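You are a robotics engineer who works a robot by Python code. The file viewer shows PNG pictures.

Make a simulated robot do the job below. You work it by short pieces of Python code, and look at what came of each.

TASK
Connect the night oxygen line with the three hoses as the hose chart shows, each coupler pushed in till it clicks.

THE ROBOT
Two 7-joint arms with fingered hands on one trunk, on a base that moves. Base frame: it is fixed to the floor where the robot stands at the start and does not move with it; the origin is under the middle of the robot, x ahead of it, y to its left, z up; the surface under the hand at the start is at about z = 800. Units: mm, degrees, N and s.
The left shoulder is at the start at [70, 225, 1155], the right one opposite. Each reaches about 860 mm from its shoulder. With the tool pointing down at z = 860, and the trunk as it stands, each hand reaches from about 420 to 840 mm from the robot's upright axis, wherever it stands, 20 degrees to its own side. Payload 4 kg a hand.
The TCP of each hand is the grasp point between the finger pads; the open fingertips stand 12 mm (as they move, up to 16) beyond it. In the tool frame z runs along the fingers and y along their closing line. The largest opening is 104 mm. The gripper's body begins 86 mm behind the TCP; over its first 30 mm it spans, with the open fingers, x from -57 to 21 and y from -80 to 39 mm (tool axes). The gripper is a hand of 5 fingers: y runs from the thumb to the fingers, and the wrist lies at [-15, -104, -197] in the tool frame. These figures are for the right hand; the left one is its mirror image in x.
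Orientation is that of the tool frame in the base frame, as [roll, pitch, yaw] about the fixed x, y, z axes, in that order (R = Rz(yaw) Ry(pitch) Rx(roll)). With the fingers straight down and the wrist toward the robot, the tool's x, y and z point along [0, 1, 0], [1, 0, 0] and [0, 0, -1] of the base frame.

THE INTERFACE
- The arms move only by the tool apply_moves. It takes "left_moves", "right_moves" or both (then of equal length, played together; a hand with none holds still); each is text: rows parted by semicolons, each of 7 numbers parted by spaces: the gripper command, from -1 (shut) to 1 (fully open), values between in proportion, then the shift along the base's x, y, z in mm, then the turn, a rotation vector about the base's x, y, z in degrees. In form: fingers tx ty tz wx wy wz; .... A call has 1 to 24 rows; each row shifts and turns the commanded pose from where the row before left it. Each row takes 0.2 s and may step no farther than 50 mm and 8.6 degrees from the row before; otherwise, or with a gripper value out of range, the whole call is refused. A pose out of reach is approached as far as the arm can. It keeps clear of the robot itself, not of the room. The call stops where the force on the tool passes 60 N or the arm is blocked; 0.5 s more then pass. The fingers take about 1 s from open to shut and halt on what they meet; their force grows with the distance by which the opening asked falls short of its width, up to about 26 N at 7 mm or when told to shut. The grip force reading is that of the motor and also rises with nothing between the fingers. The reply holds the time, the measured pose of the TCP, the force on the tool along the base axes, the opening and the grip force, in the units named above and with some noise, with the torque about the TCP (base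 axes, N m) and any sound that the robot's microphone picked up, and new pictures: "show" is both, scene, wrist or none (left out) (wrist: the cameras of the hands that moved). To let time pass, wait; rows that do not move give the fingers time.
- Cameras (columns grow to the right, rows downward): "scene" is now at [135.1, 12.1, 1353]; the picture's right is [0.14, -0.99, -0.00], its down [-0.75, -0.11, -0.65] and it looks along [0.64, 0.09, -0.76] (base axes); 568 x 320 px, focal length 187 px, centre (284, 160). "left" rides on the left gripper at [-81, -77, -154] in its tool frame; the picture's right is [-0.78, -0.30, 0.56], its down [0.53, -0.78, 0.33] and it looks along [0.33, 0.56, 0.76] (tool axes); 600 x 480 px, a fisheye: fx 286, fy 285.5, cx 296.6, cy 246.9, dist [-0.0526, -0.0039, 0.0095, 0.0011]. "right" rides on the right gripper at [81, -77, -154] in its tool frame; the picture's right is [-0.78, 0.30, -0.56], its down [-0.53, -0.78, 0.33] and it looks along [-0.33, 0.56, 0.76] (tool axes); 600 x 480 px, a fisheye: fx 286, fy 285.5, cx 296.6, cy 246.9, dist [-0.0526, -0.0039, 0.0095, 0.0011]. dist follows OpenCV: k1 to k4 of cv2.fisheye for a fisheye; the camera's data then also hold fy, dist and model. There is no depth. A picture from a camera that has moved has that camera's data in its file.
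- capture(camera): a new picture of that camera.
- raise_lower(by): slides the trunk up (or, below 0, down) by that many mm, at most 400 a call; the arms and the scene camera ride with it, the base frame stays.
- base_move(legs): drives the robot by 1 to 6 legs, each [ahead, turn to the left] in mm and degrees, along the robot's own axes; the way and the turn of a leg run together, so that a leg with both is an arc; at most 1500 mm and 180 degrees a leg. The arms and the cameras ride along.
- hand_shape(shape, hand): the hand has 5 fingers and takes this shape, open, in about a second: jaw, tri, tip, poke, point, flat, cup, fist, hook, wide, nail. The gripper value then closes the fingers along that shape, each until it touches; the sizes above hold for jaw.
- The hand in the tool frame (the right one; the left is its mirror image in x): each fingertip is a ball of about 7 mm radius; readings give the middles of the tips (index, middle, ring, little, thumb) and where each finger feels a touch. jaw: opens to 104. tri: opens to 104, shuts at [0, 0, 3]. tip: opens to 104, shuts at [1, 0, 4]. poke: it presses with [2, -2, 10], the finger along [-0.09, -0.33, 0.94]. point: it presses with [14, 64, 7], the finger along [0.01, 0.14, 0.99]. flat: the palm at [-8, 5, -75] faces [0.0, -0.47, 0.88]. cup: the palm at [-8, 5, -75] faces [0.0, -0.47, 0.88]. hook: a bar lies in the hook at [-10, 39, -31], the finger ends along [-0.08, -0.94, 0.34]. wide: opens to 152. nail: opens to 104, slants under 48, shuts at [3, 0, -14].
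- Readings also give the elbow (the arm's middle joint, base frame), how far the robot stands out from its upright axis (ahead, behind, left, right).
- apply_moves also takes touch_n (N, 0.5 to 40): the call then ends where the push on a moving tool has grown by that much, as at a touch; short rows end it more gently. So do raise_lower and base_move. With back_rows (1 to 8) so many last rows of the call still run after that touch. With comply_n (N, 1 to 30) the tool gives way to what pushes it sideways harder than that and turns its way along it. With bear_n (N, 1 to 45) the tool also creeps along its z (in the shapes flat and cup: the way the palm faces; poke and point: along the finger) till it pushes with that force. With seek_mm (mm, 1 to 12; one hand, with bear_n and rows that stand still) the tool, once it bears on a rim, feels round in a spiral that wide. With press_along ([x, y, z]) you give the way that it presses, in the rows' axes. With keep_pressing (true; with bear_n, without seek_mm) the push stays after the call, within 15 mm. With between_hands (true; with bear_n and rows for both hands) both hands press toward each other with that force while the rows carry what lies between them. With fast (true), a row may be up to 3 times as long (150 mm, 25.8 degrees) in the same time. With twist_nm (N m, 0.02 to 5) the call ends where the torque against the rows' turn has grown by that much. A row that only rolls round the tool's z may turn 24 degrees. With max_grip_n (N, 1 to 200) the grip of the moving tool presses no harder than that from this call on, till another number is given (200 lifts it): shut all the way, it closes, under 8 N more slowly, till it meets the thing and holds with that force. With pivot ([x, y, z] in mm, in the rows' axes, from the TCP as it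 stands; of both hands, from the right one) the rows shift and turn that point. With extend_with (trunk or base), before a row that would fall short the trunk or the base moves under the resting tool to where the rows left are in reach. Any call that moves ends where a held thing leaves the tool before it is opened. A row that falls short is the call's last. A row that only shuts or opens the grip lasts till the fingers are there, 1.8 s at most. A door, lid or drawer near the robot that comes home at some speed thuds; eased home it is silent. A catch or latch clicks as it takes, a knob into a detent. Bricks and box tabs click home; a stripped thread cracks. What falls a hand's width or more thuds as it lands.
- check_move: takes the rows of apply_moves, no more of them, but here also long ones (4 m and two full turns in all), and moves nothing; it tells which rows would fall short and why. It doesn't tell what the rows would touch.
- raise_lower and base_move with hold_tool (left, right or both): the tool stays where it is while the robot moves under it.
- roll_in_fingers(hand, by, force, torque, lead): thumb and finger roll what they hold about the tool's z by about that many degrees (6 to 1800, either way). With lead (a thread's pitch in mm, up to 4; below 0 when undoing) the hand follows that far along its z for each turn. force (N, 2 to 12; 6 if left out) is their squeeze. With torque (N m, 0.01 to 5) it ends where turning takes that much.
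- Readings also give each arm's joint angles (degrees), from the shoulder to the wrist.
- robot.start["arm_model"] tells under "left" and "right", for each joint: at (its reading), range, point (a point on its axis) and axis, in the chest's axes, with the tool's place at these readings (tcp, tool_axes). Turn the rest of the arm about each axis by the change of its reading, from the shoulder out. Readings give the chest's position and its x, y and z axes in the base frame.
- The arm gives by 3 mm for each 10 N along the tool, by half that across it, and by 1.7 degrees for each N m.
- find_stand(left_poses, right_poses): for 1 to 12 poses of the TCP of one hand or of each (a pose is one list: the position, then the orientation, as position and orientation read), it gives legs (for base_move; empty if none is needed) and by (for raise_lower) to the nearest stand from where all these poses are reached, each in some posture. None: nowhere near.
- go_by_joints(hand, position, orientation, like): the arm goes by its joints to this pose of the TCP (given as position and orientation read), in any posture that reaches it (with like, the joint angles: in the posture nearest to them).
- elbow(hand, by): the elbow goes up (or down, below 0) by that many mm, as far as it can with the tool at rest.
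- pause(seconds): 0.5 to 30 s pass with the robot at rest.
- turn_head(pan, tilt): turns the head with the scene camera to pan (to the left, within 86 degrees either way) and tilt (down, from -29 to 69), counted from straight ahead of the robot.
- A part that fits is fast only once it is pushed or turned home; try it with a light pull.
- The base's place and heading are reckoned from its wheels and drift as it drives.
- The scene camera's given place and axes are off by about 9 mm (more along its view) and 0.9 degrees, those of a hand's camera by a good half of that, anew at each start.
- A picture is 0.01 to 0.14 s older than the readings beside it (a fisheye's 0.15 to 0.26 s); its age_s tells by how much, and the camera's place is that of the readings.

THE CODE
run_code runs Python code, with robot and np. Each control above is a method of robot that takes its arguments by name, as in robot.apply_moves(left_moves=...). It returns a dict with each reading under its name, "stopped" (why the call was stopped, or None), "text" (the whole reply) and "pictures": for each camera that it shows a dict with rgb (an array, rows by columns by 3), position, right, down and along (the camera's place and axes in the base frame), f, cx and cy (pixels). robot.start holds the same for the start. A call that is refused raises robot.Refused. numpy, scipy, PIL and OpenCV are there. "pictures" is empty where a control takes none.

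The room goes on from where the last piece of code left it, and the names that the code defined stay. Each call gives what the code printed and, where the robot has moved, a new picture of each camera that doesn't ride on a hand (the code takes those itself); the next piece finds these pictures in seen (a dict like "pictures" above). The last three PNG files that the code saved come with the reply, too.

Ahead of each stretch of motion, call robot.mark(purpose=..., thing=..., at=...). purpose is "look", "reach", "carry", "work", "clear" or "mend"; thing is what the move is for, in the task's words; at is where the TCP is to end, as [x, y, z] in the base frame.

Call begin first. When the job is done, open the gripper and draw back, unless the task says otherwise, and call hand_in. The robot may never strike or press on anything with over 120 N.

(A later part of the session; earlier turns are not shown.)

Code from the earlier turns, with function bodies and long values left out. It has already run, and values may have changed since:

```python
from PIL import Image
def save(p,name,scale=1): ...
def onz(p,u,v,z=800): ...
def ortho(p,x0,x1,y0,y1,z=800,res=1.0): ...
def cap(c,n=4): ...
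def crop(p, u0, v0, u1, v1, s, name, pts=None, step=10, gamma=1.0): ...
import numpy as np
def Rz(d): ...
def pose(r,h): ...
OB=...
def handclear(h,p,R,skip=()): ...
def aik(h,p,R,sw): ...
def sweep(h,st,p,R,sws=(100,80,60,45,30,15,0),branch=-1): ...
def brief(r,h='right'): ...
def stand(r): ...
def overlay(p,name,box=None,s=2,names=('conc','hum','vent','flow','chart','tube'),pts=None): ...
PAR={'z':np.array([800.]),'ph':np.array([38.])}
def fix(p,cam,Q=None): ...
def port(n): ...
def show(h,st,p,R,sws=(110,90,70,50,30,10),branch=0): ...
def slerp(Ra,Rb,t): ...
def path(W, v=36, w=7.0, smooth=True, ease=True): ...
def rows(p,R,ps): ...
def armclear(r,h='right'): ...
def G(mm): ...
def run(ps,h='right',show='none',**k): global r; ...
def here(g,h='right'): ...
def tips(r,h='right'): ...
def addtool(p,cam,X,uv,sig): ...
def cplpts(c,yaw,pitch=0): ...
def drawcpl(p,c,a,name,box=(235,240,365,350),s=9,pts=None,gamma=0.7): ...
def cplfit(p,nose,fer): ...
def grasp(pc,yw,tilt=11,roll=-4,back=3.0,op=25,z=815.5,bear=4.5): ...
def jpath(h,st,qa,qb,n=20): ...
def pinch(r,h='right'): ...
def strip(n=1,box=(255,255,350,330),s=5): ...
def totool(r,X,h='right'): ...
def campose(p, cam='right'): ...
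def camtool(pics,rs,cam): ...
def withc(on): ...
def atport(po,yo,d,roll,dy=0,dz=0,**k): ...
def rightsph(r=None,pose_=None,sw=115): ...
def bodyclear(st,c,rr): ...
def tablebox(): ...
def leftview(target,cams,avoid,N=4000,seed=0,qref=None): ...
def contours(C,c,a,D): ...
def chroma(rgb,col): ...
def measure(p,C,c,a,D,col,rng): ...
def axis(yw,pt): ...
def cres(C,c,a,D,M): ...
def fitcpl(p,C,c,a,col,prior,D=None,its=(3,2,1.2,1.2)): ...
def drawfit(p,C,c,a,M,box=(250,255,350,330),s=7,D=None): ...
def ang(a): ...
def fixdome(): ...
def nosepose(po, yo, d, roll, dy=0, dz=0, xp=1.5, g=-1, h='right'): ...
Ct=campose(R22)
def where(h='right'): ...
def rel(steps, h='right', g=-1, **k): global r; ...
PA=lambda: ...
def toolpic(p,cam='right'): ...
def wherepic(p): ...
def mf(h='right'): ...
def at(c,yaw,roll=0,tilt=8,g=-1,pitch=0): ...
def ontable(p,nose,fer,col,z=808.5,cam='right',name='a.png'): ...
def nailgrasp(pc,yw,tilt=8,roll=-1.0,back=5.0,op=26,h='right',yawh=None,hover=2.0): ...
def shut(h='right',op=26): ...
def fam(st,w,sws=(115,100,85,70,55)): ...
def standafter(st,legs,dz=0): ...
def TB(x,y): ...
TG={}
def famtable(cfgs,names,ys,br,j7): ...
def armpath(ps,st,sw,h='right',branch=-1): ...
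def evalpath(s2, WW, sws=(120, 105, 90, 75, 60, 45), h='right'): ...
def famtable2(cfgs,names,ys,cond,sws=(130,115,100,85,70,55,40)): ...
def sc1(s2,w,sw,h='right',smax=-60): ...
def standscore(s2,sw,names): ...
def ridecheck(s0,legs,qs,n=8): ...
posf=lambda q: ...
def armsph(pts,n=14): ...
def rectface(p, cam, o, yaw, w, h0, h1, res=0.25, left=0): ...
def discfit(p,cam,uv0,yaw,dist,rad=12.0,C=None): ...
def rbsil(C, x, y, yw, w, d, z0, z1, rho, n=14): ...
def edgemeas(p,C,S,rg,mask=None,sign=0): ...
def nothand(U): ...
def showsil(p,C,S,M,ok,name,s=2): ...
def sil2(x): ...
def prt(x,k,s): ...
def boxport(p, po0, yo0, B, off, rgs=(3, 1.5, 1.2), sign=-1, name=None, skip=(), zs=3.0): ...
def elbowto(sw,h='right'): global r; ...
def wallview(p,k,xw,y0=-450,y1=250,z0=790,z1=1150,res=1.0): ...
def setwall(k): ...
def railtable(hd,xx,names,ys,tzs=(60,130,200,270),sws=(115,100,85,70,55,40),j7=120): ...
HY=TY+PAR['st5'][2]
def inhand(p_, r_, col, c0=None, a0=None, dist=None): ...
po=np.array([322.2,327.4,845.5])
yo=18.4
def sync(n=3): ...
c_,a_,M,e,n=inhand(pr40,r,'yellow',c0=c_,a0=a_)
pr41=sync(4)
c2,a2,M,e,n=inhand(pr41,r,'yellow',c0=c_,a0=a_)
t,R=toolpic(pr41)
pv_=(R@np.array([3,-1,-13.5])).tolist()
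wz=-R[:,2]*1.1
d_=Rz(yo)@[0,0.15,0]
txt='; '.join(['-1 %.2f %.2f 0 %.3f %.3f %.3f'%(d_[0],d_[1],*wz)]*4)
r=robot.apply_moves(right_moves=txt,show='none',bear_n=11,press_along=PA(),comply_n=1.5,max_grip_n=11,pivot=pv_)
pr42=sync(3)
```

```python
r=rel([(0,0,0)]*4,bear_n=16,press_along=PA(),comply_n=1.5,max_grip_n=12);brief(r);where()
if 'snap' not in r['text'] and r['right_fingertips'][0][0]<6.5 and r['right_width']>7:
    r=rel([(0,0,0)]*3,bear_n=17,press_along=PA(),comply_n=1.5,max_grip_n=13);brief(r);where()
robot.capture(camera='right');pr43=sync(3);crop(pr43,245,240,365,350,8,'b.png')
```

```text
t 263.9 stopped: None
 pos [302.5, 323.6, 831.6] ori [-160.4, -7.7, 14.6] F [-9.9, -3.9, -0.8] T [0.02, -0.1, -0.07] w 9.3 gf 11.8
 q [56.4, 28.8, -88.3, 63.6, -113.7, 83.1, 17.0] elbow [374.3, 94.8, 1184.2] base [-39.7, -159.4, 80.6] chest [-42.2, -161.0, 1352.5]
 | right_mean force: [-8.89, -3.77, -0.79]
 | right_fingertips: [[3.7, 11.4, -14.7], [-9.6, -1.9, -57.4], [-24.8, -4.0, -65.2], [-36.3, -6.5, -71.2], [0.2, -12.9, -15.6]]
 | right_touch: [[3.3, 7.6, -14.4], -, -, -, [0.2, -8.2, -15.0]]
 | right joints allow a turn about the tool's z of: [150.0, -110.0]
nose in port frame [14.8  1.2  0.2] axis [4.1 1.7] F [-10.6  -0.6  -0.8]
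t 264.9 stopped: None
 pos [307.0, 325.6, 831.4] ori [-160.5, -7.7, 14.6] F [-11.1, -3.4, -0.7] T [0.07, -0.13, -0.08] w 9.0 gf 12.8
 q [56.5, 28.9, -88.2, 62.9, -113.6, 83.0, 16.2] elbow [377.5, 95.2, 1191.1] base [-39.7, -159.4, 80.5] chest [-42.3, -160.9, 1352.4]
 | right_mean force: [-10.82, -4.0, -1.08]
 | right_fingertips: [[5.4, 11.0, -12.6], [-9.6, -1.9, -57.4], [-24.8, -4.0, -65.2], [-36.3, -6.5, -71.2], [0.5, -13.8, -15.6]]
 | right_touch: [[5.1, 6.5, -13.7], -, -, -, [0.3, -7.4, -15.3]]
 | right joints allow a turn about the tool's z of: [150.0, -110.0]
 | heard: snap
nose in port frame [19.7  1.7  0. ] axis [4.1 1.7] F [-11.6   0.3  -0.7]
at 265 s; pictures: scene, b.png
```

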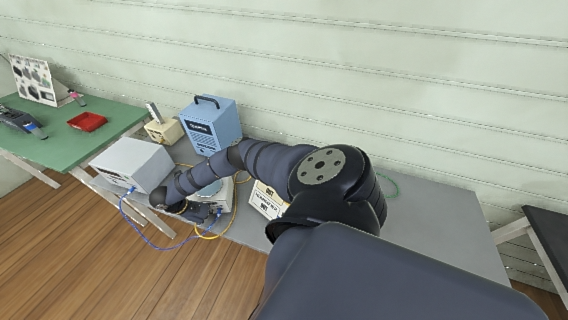

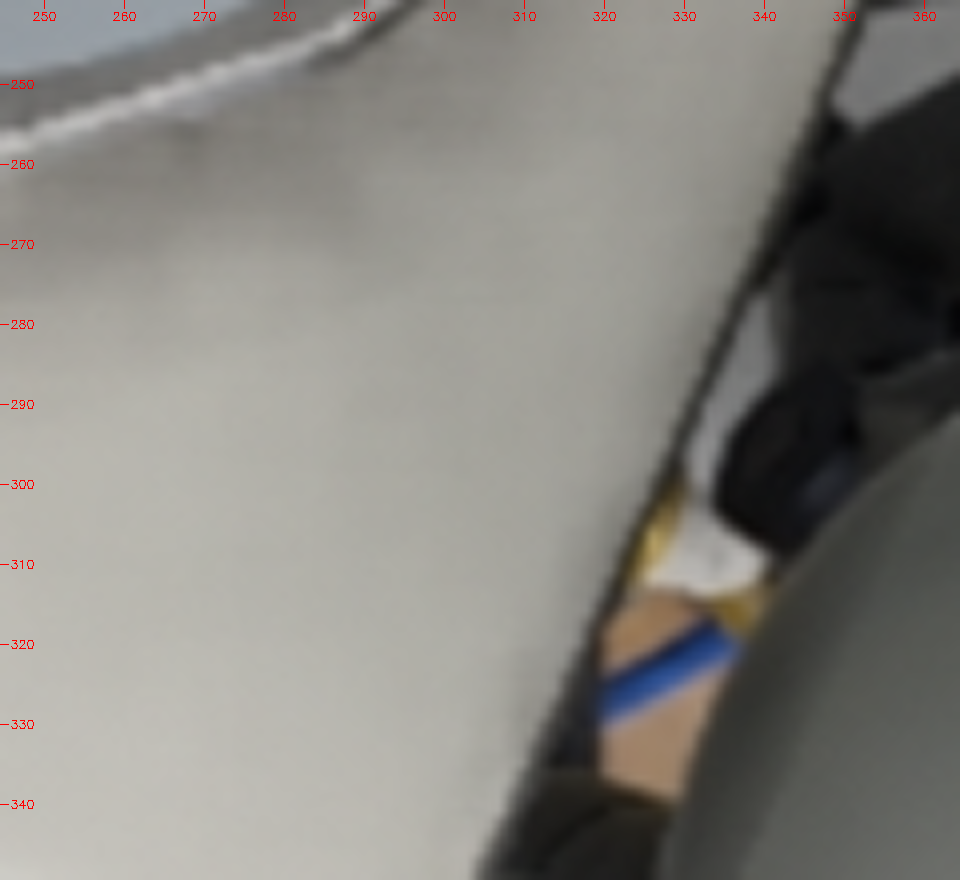

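```python
import inspect
robot.mark(purpose='work',thing='light pull on the yellow coupler at HUMIDIFIER IN',at=(np.array(r['right_position'])-Rz(yo)@[14,0,0]).tolist())
rel([(-2.7,0,0)]*4+[(0,0,0)]*2);print(mf(),r['right_position'],r['right_width'],tips(r,'right')[[0,4]],r['stopped'])
for k in range(3):
    f=mf()[0]
    if f>4.2: break
    d=min(3.5,max(1.2,(5.2-f)/1.4))
    rel([(-d,0,0)]+[(0,0,0)]*3);print(d,mf(),r['right_position'],r['right_width'],tips(r,'right')[[0,4]],r['stopped'])
p=cap('right',2);save(p,'a.png',2) if False else Image.fromarray(p['rgb'].astype(np.uint8)).resize((1200,960),Image.LANCZOS).save('a.png')
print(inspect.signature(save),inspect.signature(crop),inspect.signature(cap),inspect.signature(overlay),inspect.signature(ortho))
```

```text
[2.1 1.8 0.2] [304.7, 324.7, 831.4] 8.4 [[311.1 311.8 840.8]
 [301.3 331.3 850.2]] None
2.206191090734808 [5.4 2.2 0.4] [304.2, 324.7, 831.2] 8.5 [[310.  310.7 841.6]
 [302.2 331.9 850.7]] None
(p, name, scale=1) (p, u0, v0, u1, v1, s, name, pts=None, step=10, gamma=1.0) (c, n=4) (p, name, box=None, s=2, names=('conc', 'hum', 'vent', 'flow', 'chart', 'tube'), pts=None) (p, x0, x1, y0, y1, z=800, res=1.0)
at 267 s; pictures: scene, a.png
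```

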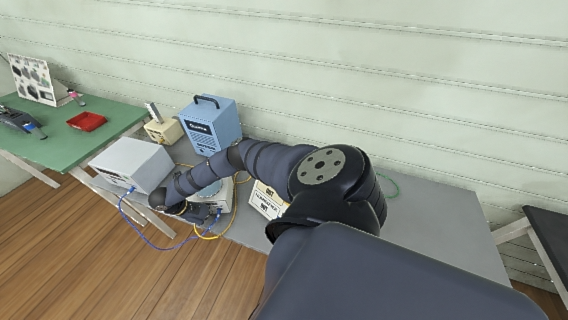

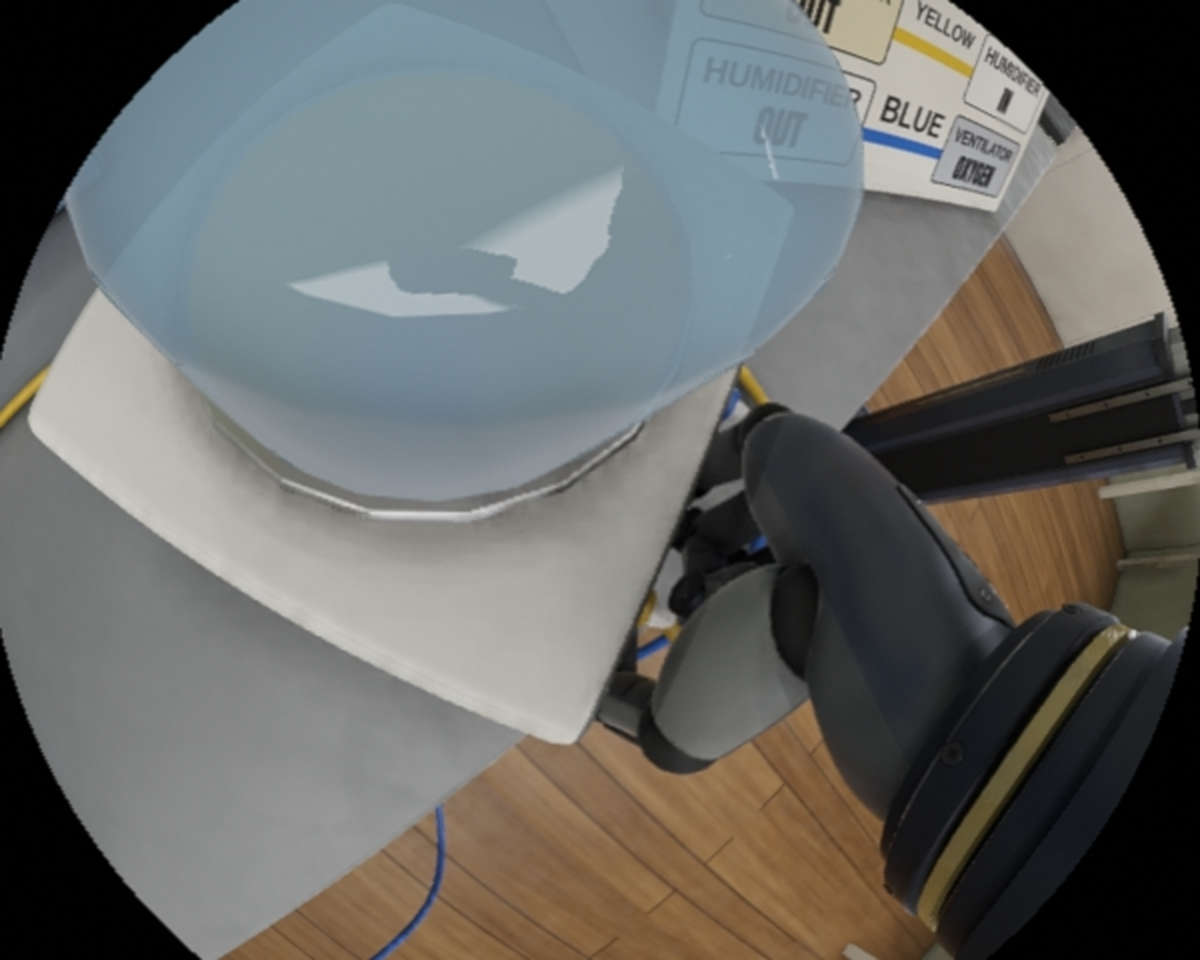

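```python
rel([(3,0,0)]);
robot.mark(purpose='clear',thing='yellow coupler at HUMIDIFIER IN',at=(np.array(r['right_position'])+Rz(yo)@[-50,0,110]).tolist())
rel([(0,0,0)],g=G(32));brief(r)
withc(False);PP=np.array([2.6,-1,-14.3])
p,R=pose(r,'right');st=stand(r);print(st,armclear(r))
W=[(p,R,G(32)),(p+Rz(yo)@[-5,0,0]-22*R[:,2],R,G(32)),(p+Rz(yo)@[-25,0,0]-60*R[:,2],R,G(32)),(p+Rz(yo)@[-35,0,60]-80*R[:,2],R,G(32))]
ps=path(W,v=25)
for a in ps: print(a[0].round(),handclear('right',a[0],a[1]))
print(R.round(2))
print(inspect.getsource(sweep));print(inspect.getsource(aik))
print({k:v for k,v in PAR.items()})
```

```text
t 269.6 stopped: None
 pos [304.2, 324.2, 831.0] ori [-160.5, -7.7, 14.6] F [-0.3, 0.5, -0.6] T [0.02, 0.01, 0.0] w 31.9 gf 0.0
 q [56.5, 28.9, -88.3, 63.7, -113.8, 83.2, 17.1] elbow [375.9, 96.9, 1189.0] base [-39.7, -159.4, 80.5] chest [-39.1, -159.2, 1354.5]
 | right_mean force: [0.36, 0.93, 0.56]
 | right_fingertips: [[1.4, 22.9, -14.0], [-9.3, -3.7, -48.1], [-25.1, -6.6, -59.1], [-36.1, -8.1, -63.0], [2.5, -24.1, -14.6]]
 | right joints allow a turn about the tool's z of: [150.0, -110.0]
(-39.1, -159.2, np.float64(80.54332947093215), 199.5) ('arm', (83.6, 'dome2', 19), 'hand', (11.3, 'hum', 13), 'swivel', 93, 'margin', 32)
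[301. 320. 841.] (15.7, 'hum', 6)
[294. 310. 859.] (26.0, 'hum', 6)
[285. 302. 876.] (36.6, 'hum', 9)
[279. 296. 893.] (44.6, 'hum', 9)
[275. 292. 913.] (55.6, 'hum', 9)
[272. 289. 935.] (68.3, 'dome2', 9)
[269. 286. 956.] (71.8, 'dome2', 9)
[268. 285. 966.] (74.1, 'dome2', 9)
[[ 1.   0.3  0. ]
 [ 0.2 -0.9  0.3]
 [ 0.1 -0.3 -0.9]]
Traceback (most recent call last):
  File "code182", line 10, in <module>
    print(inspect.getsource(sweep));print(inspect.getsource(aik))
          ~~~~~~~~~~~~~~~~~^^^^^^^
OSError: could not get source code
at 270 s; pictures: scene
```

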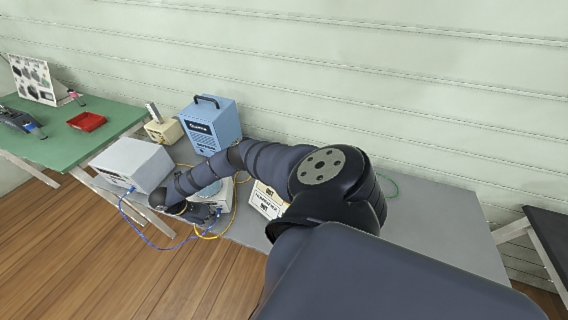

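```python
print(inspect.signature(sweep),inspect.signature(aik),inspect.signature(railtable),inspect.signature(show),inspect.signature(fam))
print({k:np.round(v,1) for k,v in PAR.items()})
for k,v in OB.items(): print(k,v)
print(TG,HY)
for n in ('conc','flowI','flowO','humI','humO','vent'):
    try: print(n,port(n))
    except Exception as e: print(n,'?',e)
print(sweep('right',st,p,R,sws=(93,),branch=1))
```

```text
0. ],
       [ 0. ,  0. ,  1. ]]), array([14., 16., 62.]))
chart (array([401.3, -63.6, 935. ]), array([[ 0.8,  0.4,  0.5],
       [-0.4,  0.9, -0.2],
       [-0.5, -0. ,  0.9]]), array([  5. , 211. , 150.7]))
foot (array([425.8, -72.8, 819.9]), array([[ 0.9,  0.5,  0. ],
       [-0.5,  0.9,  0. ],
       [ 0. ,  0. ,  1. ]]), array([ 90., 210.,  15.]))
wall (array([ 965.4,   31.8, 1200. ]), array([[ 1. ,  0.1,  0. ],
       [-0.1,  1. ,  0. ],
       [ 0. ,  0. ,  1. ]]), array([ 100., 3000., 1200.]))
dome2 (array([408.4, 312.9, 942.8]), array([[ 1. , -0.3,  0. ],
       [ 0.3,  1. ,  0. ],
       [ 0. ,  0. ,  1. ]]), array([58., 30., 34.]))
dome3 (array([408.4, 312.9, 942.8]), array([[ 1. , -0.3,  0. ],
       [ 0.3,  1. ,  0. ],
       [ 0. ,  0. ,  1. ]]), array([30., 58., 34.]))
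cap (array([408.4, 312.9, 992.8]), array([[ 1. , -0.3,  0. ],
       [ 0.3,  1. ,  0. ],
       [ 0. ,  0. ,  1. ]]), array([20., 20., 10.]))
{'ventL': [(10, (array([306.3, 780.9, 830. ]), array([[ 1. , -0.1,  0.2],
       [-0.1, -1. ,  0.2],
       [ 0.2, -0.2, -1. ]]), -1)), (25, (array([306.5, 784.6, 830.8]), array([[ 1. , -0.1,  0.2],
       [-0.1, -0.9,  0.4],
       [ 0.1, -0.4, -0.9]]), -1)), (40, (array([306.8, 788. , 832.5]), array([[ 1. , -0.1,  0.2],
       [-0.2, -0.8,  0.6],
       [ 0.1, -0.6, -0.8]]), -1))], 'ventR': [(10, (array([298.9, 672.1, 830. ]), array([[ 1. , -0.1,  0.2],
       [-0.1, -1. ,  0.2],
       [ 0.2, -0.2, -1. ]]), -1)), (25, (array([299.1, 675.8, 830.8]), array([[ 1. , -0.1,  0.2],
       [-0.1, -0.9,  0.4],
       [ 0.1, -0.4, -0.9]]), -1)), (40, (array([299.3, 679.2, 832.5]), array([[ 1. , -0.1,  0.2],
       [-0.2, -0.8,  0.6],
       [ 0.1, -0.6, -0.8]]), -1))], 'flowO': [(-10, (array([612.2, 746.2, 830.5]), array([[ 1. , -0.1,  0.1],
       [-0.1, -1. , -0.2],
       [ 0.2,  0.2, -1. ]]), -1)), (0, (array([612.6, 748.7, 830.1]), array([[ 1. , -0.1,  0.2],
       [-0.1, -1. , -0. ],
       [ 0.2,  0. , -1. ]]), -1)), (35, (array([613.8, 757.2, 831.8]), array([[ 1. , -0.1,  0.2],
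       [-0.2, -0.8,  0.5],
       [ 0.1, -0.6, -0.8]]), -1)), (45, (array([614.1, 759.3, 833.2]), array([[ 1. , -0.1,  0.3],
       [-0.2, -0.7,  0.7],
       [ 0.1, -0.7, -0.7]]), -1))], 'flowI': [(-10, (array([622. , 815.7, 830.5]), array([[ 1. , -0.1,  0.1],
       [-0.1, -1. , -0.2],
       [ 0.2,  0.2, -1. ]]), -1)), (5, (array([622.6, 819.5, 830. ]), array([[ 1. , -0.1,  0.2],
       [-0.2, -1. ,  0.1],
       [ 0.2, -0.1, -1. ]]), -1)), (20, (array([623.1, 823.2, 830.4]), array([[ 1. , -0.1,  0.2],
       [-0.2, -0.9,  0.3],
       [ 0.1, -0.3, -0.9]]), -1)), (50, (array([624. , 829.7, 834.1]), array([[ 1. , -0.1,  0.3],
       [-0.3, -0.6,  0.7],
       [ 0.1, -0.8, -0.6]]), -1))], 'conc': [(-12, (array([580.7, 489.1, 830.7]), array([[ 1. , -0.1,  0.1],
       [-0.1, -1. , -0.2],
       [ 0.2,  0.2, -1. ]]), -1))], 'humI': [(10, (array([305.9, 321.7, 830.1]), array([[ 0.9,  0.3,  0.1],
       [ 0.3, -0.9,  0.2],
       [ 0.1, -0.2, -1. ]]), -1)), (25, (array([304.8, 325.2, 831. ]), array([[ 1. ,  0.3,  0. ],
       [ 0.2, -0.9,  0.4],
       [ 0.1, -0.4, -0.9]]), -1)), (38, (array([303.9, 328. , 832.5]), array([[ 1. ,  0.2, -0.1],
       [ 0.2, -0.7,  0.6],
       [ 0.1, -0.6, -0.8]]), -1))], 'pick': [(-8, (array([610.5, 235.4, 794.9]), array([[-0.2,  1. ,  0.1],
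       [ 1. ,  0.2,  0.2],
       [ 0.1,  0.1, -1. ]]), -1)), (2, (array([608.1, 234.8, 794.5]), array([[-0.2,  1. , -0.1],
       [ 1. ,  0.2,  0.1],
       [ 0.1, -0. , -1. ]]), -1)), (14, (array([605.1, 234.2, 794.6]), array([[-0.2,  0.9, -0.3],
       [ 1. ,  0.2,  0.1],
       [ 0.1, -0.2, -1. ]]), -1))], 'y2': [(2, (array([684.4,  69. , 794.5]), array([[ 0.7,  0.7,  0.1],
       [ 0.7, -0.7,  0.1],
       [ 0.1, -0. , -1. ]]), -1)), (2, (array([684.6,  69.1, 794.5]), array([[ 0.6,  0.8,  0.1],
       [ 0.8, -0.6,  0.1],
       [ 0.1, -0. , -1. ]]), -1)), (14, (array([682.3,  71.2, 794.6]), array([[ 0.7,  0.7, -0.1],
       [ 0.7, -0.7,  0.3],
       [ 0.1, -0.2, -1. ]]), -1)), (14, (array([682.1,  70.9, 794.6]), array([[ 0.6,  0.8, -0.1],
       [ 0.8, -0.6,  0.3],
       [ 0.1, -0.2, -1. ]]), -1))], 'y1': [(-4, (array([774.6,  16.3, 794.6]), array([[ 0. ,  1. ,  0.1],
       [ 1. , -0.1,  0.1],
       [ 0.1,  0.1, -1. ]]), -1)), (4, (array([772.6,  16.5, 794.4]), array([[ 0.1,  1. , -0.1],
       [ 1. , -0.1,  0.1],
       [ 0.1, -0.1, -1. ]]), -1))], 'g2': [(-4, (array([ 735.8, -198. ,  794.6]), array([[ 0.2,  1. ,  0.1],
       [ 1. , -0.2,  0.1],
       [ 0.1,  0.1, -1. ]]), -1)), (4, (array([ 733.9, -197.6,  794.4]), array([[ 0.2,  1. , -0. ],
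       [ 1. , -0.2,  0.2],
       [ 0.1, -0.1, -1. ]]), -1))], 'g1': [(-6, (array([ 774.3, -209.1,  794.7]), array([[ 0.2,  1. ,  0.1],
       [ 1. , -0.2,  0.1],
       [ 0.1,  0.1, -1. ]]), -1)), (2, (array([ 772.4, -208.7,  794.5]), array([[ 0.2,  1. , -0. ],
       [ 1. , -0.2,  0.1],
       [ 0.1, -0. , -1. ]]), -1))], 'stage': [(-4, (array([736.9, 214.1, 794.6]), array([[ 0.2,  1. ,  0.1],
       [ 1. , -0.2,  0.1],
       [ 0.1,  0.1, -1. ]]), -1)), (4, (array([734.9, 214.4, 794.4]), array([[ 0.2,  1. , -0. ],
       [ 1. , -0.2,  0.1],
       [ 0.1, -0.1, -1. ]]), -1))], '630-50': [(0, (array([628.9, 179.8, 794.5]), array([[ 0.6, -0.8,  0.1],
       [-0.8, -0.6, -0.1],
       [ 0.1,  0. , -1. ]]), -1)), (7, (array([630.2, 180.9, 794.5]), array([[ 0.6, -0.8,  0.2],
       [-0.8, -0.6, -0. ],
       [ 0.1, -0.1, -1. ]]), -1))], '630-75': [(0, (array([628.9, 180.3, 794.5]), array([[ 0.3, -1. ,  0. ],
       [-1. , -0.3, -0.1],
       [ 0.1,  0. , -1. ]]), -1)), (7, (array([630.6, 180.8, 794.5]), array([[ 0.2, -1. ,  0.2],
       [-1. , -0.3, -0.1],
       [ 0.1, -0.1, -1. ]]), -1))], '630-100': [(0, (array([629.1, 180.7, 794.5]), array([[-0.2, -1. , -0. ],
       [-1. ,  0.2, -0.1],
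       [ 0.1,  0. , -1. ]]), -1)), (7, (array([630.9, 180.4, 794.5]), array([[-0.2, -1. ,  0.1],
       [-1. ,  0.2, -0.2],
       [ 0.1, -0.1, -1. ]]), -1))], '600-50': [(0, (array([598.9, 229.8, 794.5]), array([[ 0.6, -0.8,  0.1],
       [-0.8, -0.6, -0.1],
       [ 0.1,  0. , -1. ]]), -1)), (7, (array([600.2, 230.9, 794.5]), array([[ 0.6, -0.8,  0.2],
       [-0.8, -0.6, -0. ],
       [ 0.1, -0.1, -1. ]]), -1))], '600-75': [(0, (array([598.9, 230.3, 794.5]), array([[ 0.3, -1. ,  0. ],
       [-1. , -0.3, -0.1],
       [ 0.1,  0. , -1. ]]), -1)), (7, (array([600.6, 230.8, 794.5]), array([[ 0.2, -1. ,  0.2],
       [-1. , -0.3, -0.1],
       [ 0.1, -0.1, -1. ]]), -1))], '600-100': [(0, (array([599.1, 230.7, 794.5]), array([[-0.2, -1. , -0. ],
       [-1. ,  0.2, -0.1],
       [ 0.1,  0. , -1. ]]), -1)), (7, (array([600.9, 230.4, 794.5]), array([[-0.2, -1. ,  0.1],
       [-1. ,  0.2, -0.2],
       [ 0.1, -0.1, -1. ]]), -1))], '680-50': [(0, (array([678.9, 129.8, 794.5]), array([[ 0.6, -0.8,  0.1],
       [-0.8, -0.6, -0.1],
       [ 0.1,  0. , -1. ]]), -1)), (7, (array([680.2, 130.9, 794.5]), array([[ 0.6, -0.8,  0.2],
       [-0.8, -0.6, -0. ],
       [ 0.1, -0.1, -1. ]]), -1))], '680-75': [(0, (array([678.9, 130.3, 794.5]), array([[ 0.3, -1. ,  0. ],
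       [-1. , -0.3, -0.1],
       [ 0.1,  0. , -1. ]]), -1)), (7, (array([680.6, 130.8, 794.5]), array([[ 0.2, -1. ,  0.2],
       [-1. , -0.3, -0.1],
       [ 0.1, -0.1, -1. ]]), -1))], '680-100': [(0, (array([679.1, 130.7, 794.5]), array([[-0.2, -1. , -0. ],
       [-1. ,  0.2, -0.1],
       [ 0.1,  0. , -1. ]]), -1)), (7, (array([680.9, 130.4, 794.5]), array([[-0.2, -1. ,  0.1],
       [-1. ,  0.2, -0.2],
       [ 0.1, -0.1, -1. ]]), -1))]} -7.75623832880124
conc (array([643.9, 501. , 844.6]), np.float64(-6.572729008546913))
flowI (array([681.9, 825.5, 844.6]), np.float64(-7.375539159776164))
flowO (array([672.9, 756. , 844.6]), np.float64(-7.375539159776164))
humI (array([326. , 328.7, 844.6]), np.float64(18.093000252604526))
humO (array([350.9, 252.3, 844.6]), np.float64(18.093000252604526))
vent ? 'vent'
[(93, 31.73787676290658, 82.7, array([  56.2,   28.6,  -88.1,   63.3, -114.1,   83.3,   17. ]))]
at 270 s; pictures: none, as the robot has not moved
```

```python
for k,v in OB.items(): print(k,v[0].round(),v[2].round())
p,R=pose(r,'right');st=stand(r)
g2=np.array([730,-194,808.])
W=[(p,R,G(32)),(p+Rz(yo)@[-5,0,0]-22*R[:,2],R,G(32)),(p+Rz(yo)@[-22,0,10]-55*R[:,2],R,G(32)),
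   at([300,262,1000],24,18,g=G(30)),at([400,220,1050],38,12,g=G(28)),at([540,150,1040],55,8,g=G(26)),at([660,10,990],68,4,g=G(26)),at([715,-140,925],74,3,g=G(26)),at(g2+[-2,-6,75],74,3,tilt=9,g=G(26))]
ps=path(W,v=42)
print(len(ps))
for a in armpath(ps,st,93,branch=1): print(a)
print(robot.check_move(right_moves=rows(p,R,ps[:24]))['text'])
```

```text
conc [736. 444. 936.] [ 98.  92. 131.]
handle [ 736.  444. 1094.] [10. 62. 28.]
hum [408. 313. 857.] [73. 77. 52.]
dome [408. 313. 949.] [40. 40. 40.]
vent [455. 725. 878.] [ 94. 114.  73.]
flow [735. 783. 858.] [58. 68. 53.]
tube [735. 783. 974.] [14. 16. 62.]
chart [401. -64. 935.] [  5. 211. 151.]
foot [426. -73. 820.] [ 90. 210.  15.]
wall [ 965.   32. 1200.] [ 100. 3000. 1200.]
dome2 [408. 313. 943.] [58. 30. 34.]
dome3 [408. 313. 943.] [30. 58. 34.]
cap [408. 313. 993.] [20. 20. 10.]
23
(0, [299.0, 317.0, 848.0], (18.9, 'hum'), [(30, 97.2, [57.0, 31.0, -88.0, 69.0, -114.0, 85.0, 20.0])])
(1, [289.0, 302.0, 883.0], (32.3, 'hum'), [(26, 129.4, [60.0, 35.0, -89.0, 79.0, -112.0, 89.0, 25.0])])
(2, [287.0, 288.0, 920.0], (48.1, 'hum'), [(22, 151.9, [62.0, 39.0, -89.0, 88.0, -110.0, 93.0, 27.0])])
(3, [295.0, 274.0, 957.0], (49.7, 'dome2'), [(18, 156.1, [65.0, 43.0, -88.0, 95.0, -109.0, 97.0, 26.0])])
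(4, [311.0, 262.0, 985.0], (52.8, 'dome2'), [(14, 159.3, [67.0, 47.0, -86.0, 100.0, -108.0, 101.0, 23.0])])
(5, [340.0, 247.0, 1006.0], (56.1, 'dome2'), [(11, 161.4, [67.0, 52.0, -84.0, 104.0, -108.0, 104.0, 17.0])])
(6, [374.0, 232.0, 1022.0], (55.2, 'dome'), [(8, 163.8, [66.0, 57.0, -81.0, 107.0, -110.0, 107.0, 8.0])])
(7, [410.0, 215.0, 1031.0], (65.4, 'dome'), [(7, 165.7, [62.0, 63.0, -76.0, 109.0, -114.0, 108.0, -1.0])])
(8, [446.0, 197.0, 1032.0], (81.3, 'dome3'), [(7, 162.9, [55.0, 68.0, -69.0, 110.0, -118.0, 108.0, -11.0])])
(9, [480.0, 180.0, 1030.0], (52.0, 'chart'), [(9, 158.5, [45.0, 72.0, -58.0, 110.0, -123.0, 106.0, -20.0])])
(10, [516.0, 160.0, 1026.0], (14.1, 'chart'), [(12, 152.6, [27.0, 76.0, -40.0, 110.0, -128.0, 103.0, -31.0])])
(11, [548.0, 136.0, 1020.0], (-10.8, 'chart'), [(15, 143.1, [2.0, 76.0, -16.0, 110.0, -132.0, 100.0, -40.0])])
(12, [576.0, 107.0, 1010.0], (-1.7, 'chart'), [(19, 129.0, [-22.0, 74.0, 8.0, 110.0, -137.0, 96.0, -47.0])])
(13, [599.0, 80.0, 1000.0], (-6.7, 'chart'), [(24, 110.7, [-36.0, 71.0, 21.0, 109.0, -140.0, 91.0, -54.0])])
(14, [626.0, 49.0, 990.0], (15.6, 'chart'), [(20, 94.0, [-45.0, 66.0, 31.0, 107.0, -144.0, 86.0, -62.0])])
(15, [650.0, 18.0, 978.0], (43.4, 'chart'), [(15, 85.5, [-51.0, 62.0, 36.0, 105.0, -146.0, 80.0, -69.0])])
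(16, [668.0, -16.0, 964.0], (62.8, 'chart'), [(12, 84.2, [-54.0, 57.0, 40.0, 102.0, -148.0, 74.0, -76.0])])
(17, [682.0, -51.0, 949.0], (81.2, 'chart'), [(10, 86.7, [-56.0, 52.0, 42.0, 100.0, -149.0, 68.0, -82.0])])
(18, [694.0, -83.0, 935.0], (95.2, 'chart'), [(11, 94.7, [123.0, 132.0, -136.0, 96.0, -150.0, 63.0, -88.0])])
(19, [707.0, -119.0, 919.0], (89.4, 'wall'), [(12, 99.6, [123.0, 135.0, -135.0, 92.0, -149.0, 56.0, -95.0])])
(20, [717.0, -154.0, 900.0], (74.5, 'wall'), [(10, 93.2, [-56.0, 42.0, 46.0, 86.0, -148.0, 50.0, -101.0])])
(21, [725.0, -187.0, 878.0], (61.9, 'wall'), [(12, 82.4, [-54.0, 39.0, 46.0, 80.0, -146.0, 44.0, -107.0])])
(22, [728.0, -200.0, 868.0], (57.3, 'wall'), [(12, 77.9, [-54.0, 39.0, 46.0, 77.0, -145.0, 41.0, -110.0])])
every row is in reach
right fingertips at the last pose, as now bent (base frame): [[751.0, -207.0, 882.0], [722.0, -216.0, 914.0], [716.0, -232.0, 924.0], [711.0, -243.0, 926.0], [706.0, -195.0, 886.0]]
at 270 s; pictures: scene
```

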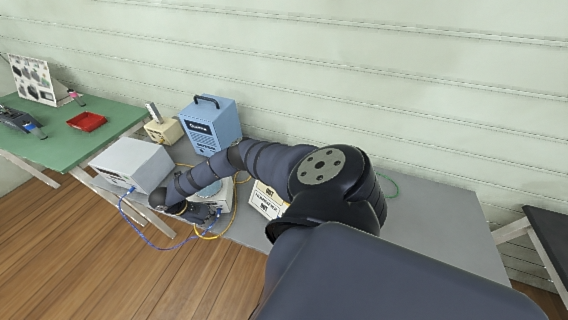

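```python
W=[(p,R,G(32)),(p+Rz(yo)@[-5,0,0]-22*R[:,2],R,G(32)),(p+Rz(yo)@[-22,0,10]-55*R[:,2],R,G(32)),
   at([305,262,1000],24,18,g=G(30)),at([410,245,1045],36,12,g=G(28)),at([560,245,1010],50,8,g=G(26)),at([680,160,975],62,4,g=G(26)),at([720,0,945],70,3,g=G(26)),at([728,-140,905],74,3,g=G(26)),at(g2+[-2,-6,75],74,3,tilt=9,g=G(26))]
ps=path(W,v=44)
print(len(ps))
for sw in (93,80):
  for a in armpath(ps,st,sw,branch=1): print(a)
print(robot.check_move(right_moves=rows(p,R,ps[:24]))['text'])
```

```text
24
(0, [299.0, 316.0, 848.0], (19.0, 'hum'), [(30, 97.5, [57.0, 31.0, -88.0, 69.0, -114.0, 85.0, 20.0])])
(1, [290.0, 301.0, 885.0], (32.1, 'hum'), [(26, 131.0, [60.0, 35.0, -89.0, 80.0, -112.0, 89.0, 25.0])])
(2, [289.0, 287.0, 924.0], (49.0, 'hum'), [(21, 151.6, [63.0, 39.0, -88.0, 89.0, -110.0, 94.0, 27.0])])
(3, [300.0, 274.0, 961.0], (45.9, 'dome2'), [(17, 155.7, [65.0, 44.0, -87.0, 96.0, -109.0, 98.0, 25.0])])
(4, [323.0, 263.0, 989.0], (49.3, 'dome2'), [(13, 159.7, [67.0, 48.0, -85.0, 100.0, -108.0, 102.0, 21.0])])
(5, [358.0, 255.0, 1009.0], (47.2, 'dome'), [(10, 162.5, [67.0, 53.0, -83.0, 101.0, -109.0, 105.0, 12.0])])
(6, [397.0, 250.0, 1021.0], (40.3, 'cap'), [(8, 164.2, [66.0, 57.0, -80.0, 101.0, -112.0, 107.0, 3.0])])
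(7, [438.0, 246.0, 1022.0], (44.2, 'cap'), [(8, 162.8, [64.0, 60.0, -77.0, 98.0, -116.0, 107.0, -8.0])])
(8, [475.0, 246.0, 1015.0], (45.7, 'dome'), [(10, 157.6, [60.0, 62.0, -73.0, 95.0, -120.0, 105.0, -17.0])])
(9, [517.0, 245.0, 1005.0], (51.9, 'dome'), [(14, 149.3, [57.0, 63.0, -69.0, 90.0, -125.0, 101.0, -27.0])])
(10, [557.0, 238.0, 995.0], (59.0, 'chart'), [(17, 138.5, [52.0, 65.0, -64.0, 86.0, -129.0, 98.0, -36.0])])
(11, [593.0, 220.0, 985.0], (57.1, 'chart'), [(21, 123.2, [44.0, 67.0, -57.0, 84.0, -133.0, 94.0, -44.0])])
(12, [628.0, 196.0, 975.0], (54.6, 'chart'), [(26, 103.4, [34.0, 69.0, -47.0, 82.0, -136.0, 89.0, -52.0])])
(13, [660.0, 170.0, 966.0], (51.9, 'chart'), [(25, 84.0, [22.0, 70.0, -35.0, 81.0, -139.0, 84.0, -58.0])])
(14, [682.0, 137.0, 957.0], (41.1, 'chart'), [(22, 68.0, [6.0, 71.0, -19.0, 81.0, -142.0, 80.0, -64.0])])
(15, [694.0, 102.0, 950.0], (34.6, 'chart'), [(20, 58.0, [-11.0, 70.0, -3.0, 84.0, -144.0, 77.0, -68.0])])
(16, [705.0, 61.0, 942.0], (47.7, 'chart'), [(18, 62.3, [-26.0, 67.0, 13.0, 86.0, -146.0, 73.0, -72.0])])
(17, [714.0, 20.0, 934.0], (69.4, 'chart'), [(16, 71.5, [-37.0, 63.0, 24.0, 87.0, -148.0, 68.0, -78.0])])
(18, [720.0, -21.0, 924.0], (83.4, 'chart'), [(15, 83.5, [-44.0, 58.0, 31.0, 87.0, -149.0, 64.0, -83.0])])
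(19, [724.0, -62.0, 913.0], (80.5, 'wall'), [(14, 94.4, [-49.0, 53.0, 36.0, 86.0, -150.0, 59.0, -88.0])])
(20, [726.0, -104.0, 901.0], (72.6, 'wall'), [(14, 94.9, [-52.0, 48.0, 40.0, 85.0, -149.0, 54.0, -94.0])])
(21, [727.0, -144.0, 888.0], (65.5, 'wall'), [(13, 89.7, [-53.0, 44.0, 43.0, 82.0, -148.0, 49.0, -101.0])])
(22, [728.0, -184.0, 874.0], (59.4, 'wall'), [(12, 81.5, [-54.0, 40.0, 45.0, 79.0, -146.0, 43.0, -107.0])])
(23, [728.0, -200.0, 868.0], (57.3, 'wall'), [(12, 77.9, [-54.0, 39.0, 46.0, 77.0, -145.0, 41.0, -110.0])])
(0, [299.0, 316.0, 848.0], (19.0, 'hum'), [(37, 98.7, [66.0, 30.0, -103.0, 69.0, -103.0, 78.0, 22.0])])
(1, [290.0, 301.0, 885.0], (32.1, 'hum'), [(34, 132.5, [70.0, 34.0, -104.0, 80.0, -102.0, 81.0, 27.0])])
(2, [289.0, 287.0, 924.0], (49.0, 'hum'), [(30, 165.2, [74.0, 38.0, -105.0, 89.0, -101.0, 85.0, 29.0])])
(3, [300.0, 274.0, 961.0], (45.9, 'dome2'), [(27, 191.8, [78.0, 43.0, -105.0, 96.0, -100.0, 88.0, 28.0])])
(4, [323.0, 263.0, 989.0], (49.3, 'dome2'), [(23, 205.9, [81.0, 47.0, -105.0, 100.0, -100.0, 92.0, 23.0])])
(5, [358.0, 255.0, 1009.0], (47.2, 'dome'), [(20, 210.5, [83.0, 52.0, -104.0, 101.0, -101.0, 95.0, 15.0])])
(6, [397.0, 250.0, 1021.0], (40.3, 'cap'), [(18, 210.1, [84.0, 56.0, -103.0, 101.0, -103.0, 97.0, 6.0])])
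(7, [438.0, 246.0, 1022.0], (44.2, 'cap'), [(18, 204.4, [83.0, 60.0, -102.0, 98.0, -107.0, 97.0, -4.0])])
(8, [475.0, 246.0, 1015.0], (45.7, 'dome'), [(19, 193.5, [80.0, 62.0, -100.0, 95.0, -111.0, 96.0, -13.0])])
(9, [517.0, 245.0, 1005.0], (51.9, 'dome'), [(22, 177.9, [77.0, 64.0, -97.0, 90.0, -115.0, 93.0, -23.0])])
(10, [557.0, 238.0, 995.0], (59.0, 'chart'), [(25, 159.1, [72.0, 66.0, -93.0, 86.0, -119.0, 90.0, -31.0])])
(11, [593.0, 220.0, 985.0], (57.1, 'chart'), [(29, 137.1, [66.0, 70.0, -87.0, 84.0, -123.0, 86.0, -39.0])])
(12, [628.0, 196.0, 975.0], (54.6, 'chart'), [(32, 113.5, [56.0, 73.0, -78.0, 82.0, -127.0, 83.0, -46.0])])
(13, [660.0, 170.0, 966.0], (51.9, 'chart'), [(33, 91.2, [43.0, 76.0, -65.0, 81.0, -131.0, 78.0, -52.0])])
(14, [682.0, 137.0, 957.0], (41.1, 'chart'), [(30, 70.2, [22.0, 78.0, -44.0, 81.0, -134.0, 74.0, -57.0])])
(15, [694.0, 102.0, 950.0], (34.6, 'chart'), [(27, 60.1, [-5.0, 78.0, -18.0, 84.0, -137.0, 71.0, -61.0])])
(16, [705.0, 61.0, 942.0], (47.7, 'chart'), [(24, 64.4, [-31.0, 75.0, 8.0, 86.0, -140.0, 67.0, -65.0])])
(17, [714.0, 20.0, 934.0], (69.4, 'chart'), [(20, 73.5, [-46.0, 71.0, 22.0, 87.0, -142.0, 63.0, -69.0])])
(18, [720.0, -21.0, 924.0], (83.4, 'chart'), [(13, 85.3, [-53.0, 65.0, 30.0, 87.0, -144.0, 59.0, -74.0])])
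(19, [724.0, -62.0, 913.0], (80.5, 'wall'), [(8, 98.1, [-58.0, 60.0, 34.0, 86.0, -145.0, 54.0, -79.0])])
(20, [726.0, -104.0, 901.0], (72.6, 'wall'), [(6, 109.9, [-60.0, 55.0, 37.0, 85.0, -146.0, 49.0, -84.0])])
(21, [727.0, -144.0, 888.0], (65.5, 'wall'), [(6, 112.1, [119.0, 130.0, -141.0, 82.0, -146.0, 44.0, -90.0])])
(22, [728.0, -184.0, 874.0], (59.4, 'wall'), [(7, 108.0, [119.0, 134.0, -140.0, 79.0, -144.0, 39.0, -97.0])])
(23, [728.0, -200.0, 868.0], (57.3, 'wall'), [(7, 105.2, [119.0, 136.0, -140.0, 77.0, -143.0, 36.0, -99.0])])
every row is in reach
right fingertips at the last pose, as now bent (base frame): [[751.0, -207.0, 882.0], [722.0, -216.0, 914.0], [716.0, -232.0, 924.0], [711.0, -243.0, 926.0], [706.0, -195.0, 885.0]]
at 270 s; pictures: scene
```

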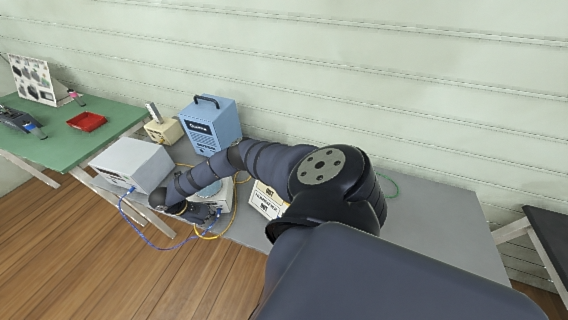

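```python
run(ps[:3]);
robot.mark(purpose='reach',thing='green hose coupler',at=[730,-200,795])
r=robot.apply_moves(right_moves=rows(ps[2][0],ps[2][1],ps[3:12]),show='none') if not r['stopped'] else r
brief(r);print(armclear(r))
q=cap('right',3);save(q,'a.png',2);s_=cap('scene',3);save(s_,'b.png',2)
```

```text
t 273.0 stopped: None
 pos [592.1, 220.8, 987.4] ori [-172.8, -7.9, 52.4] F [-0.2, -0.2, 0.3] T [0.0, -0.02, 0.04] w 26.0 gf 0.0
 q [68.3, 69.6, -89.9, 83.9, -122.0, 86.0, -38.7] elbow [511.9, -55.5, 1303.8] base [-39.7, -159.4, 80.5] chest [-38.9, -161.0, 1353.4]
 | right_fingertips: [[1.1, 21.2, -13.6], [-8.9, -4.1, -47.1], [-25.9, -6.5, -54.6], [-35.2, -8.6, -62.2], [1.9, -21.2, -15.0]]
 | right joints allow a turn about the tool's z of: [230.0, -100.0]
('arm', (139.0, 'chart', 15), 'hand', (56.8, 'chart', 8), 'swivel', 79, 'margin', 29)
at 273 s; pictures: scene, a.png, b.png
```

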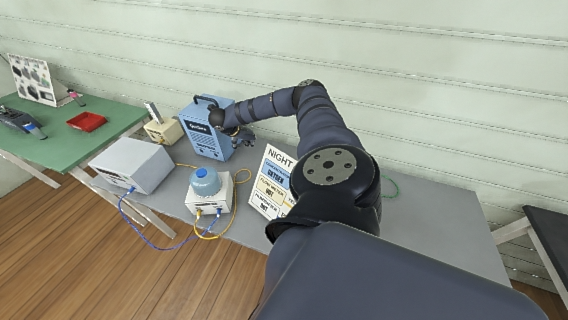

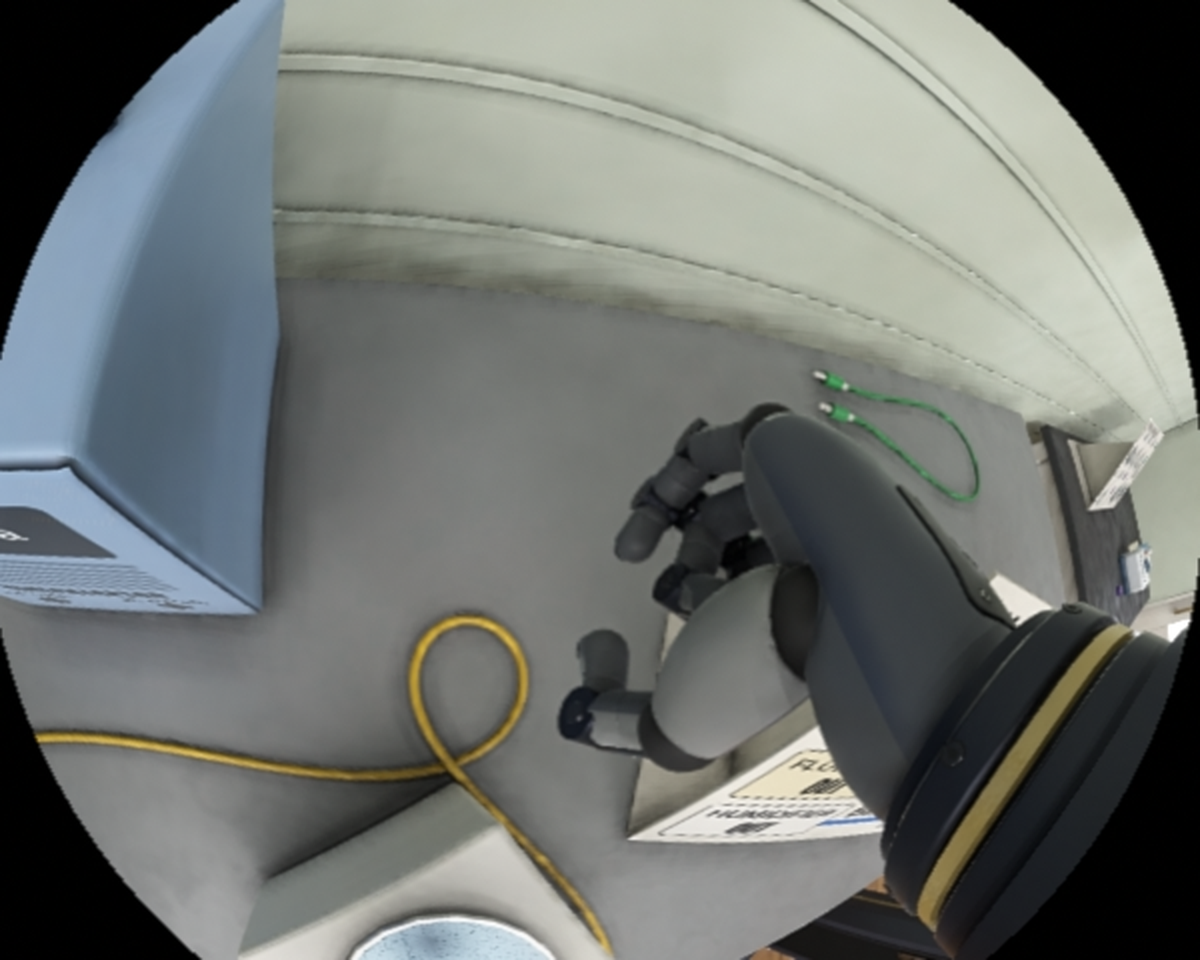

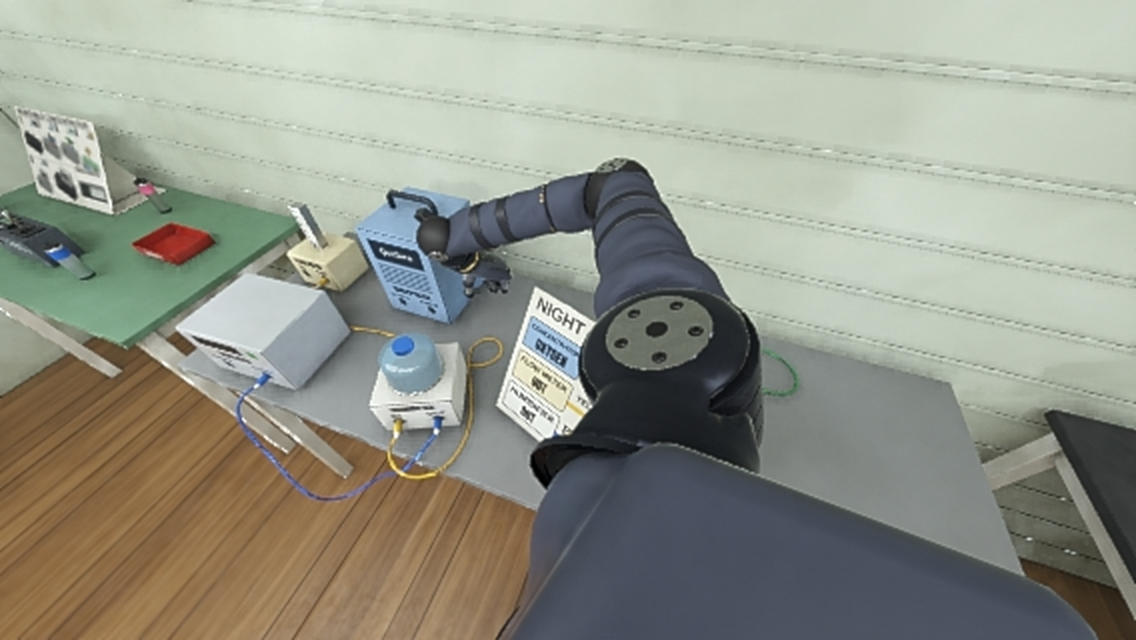

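```python
C=fix(q,'right')
for n,(u,v) in {'g2nose':(820,406),'g2fer':(857,419),'g1nose':(813,374),'g1fer':(848,387)}.items(): print(n,onz(C,u/2,v/2,808).round())
for n,(u,v) in {'foot corner':(668,618),'chart front corner':(630,838),'curl':(470,620),'curl x':(450,765),'conc corner':(260,610)}.items(): print(n,onz(C,u/2,v/2,802).round())
r=robot.apply_moves(right_moves=rows(ps[11][0],ps[11][1],ps[12:19]),show='none');brief(r);print(armclear(r))
q=cap('right',3);save(q,'a.png',2)
```

```text
g2nose [ 746. -163.  808.]
g2fer [ 731. -223.  808.]
g1nose [ 784. -171.  808.]
g1fer [ 770. -228.  808.]
foot corner [580.  80. 802.]
chart front corner [426. 151. 802.]
curl [606. 224. 802.]
curl x [516. 259. 802.]
conc corner [630. 360. 802.]
t 275.0 stopped: None
 pos [722.9, -21.2, 926.0] ori [-176.9, -8.0, 70.1] F [-0.4, 0.3, -0.2] T [-0.02, 0.0, 0.01] w 26.0 gf 0.1
 q [52.7, 97.4, -104.2, 87.0, -133.5, 42.0, -50.7] elbow [517.3, -203.3, 1360.8] base [-39.7, -159.4, 80.5] chest [-39.6, -159.6, 1350.5]
 | right_fingertips: [[1.1, 21.2, -13.6], [-8.9, -4.1, -47.1], [-25.9, -6.5, -54.6], [-35.2, -8.6, -62.2], [1.9, -21.2, -15.0]]
 | right joints allow a turn about the tool's z of: [100.0, -30.0]
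('arm', (90.8, 'chart', 19), 'hand', (86.5, 'chart', 0), 'swivel', 45, 'margin', 30)
at 275 s; pictures: scene, a.png
```

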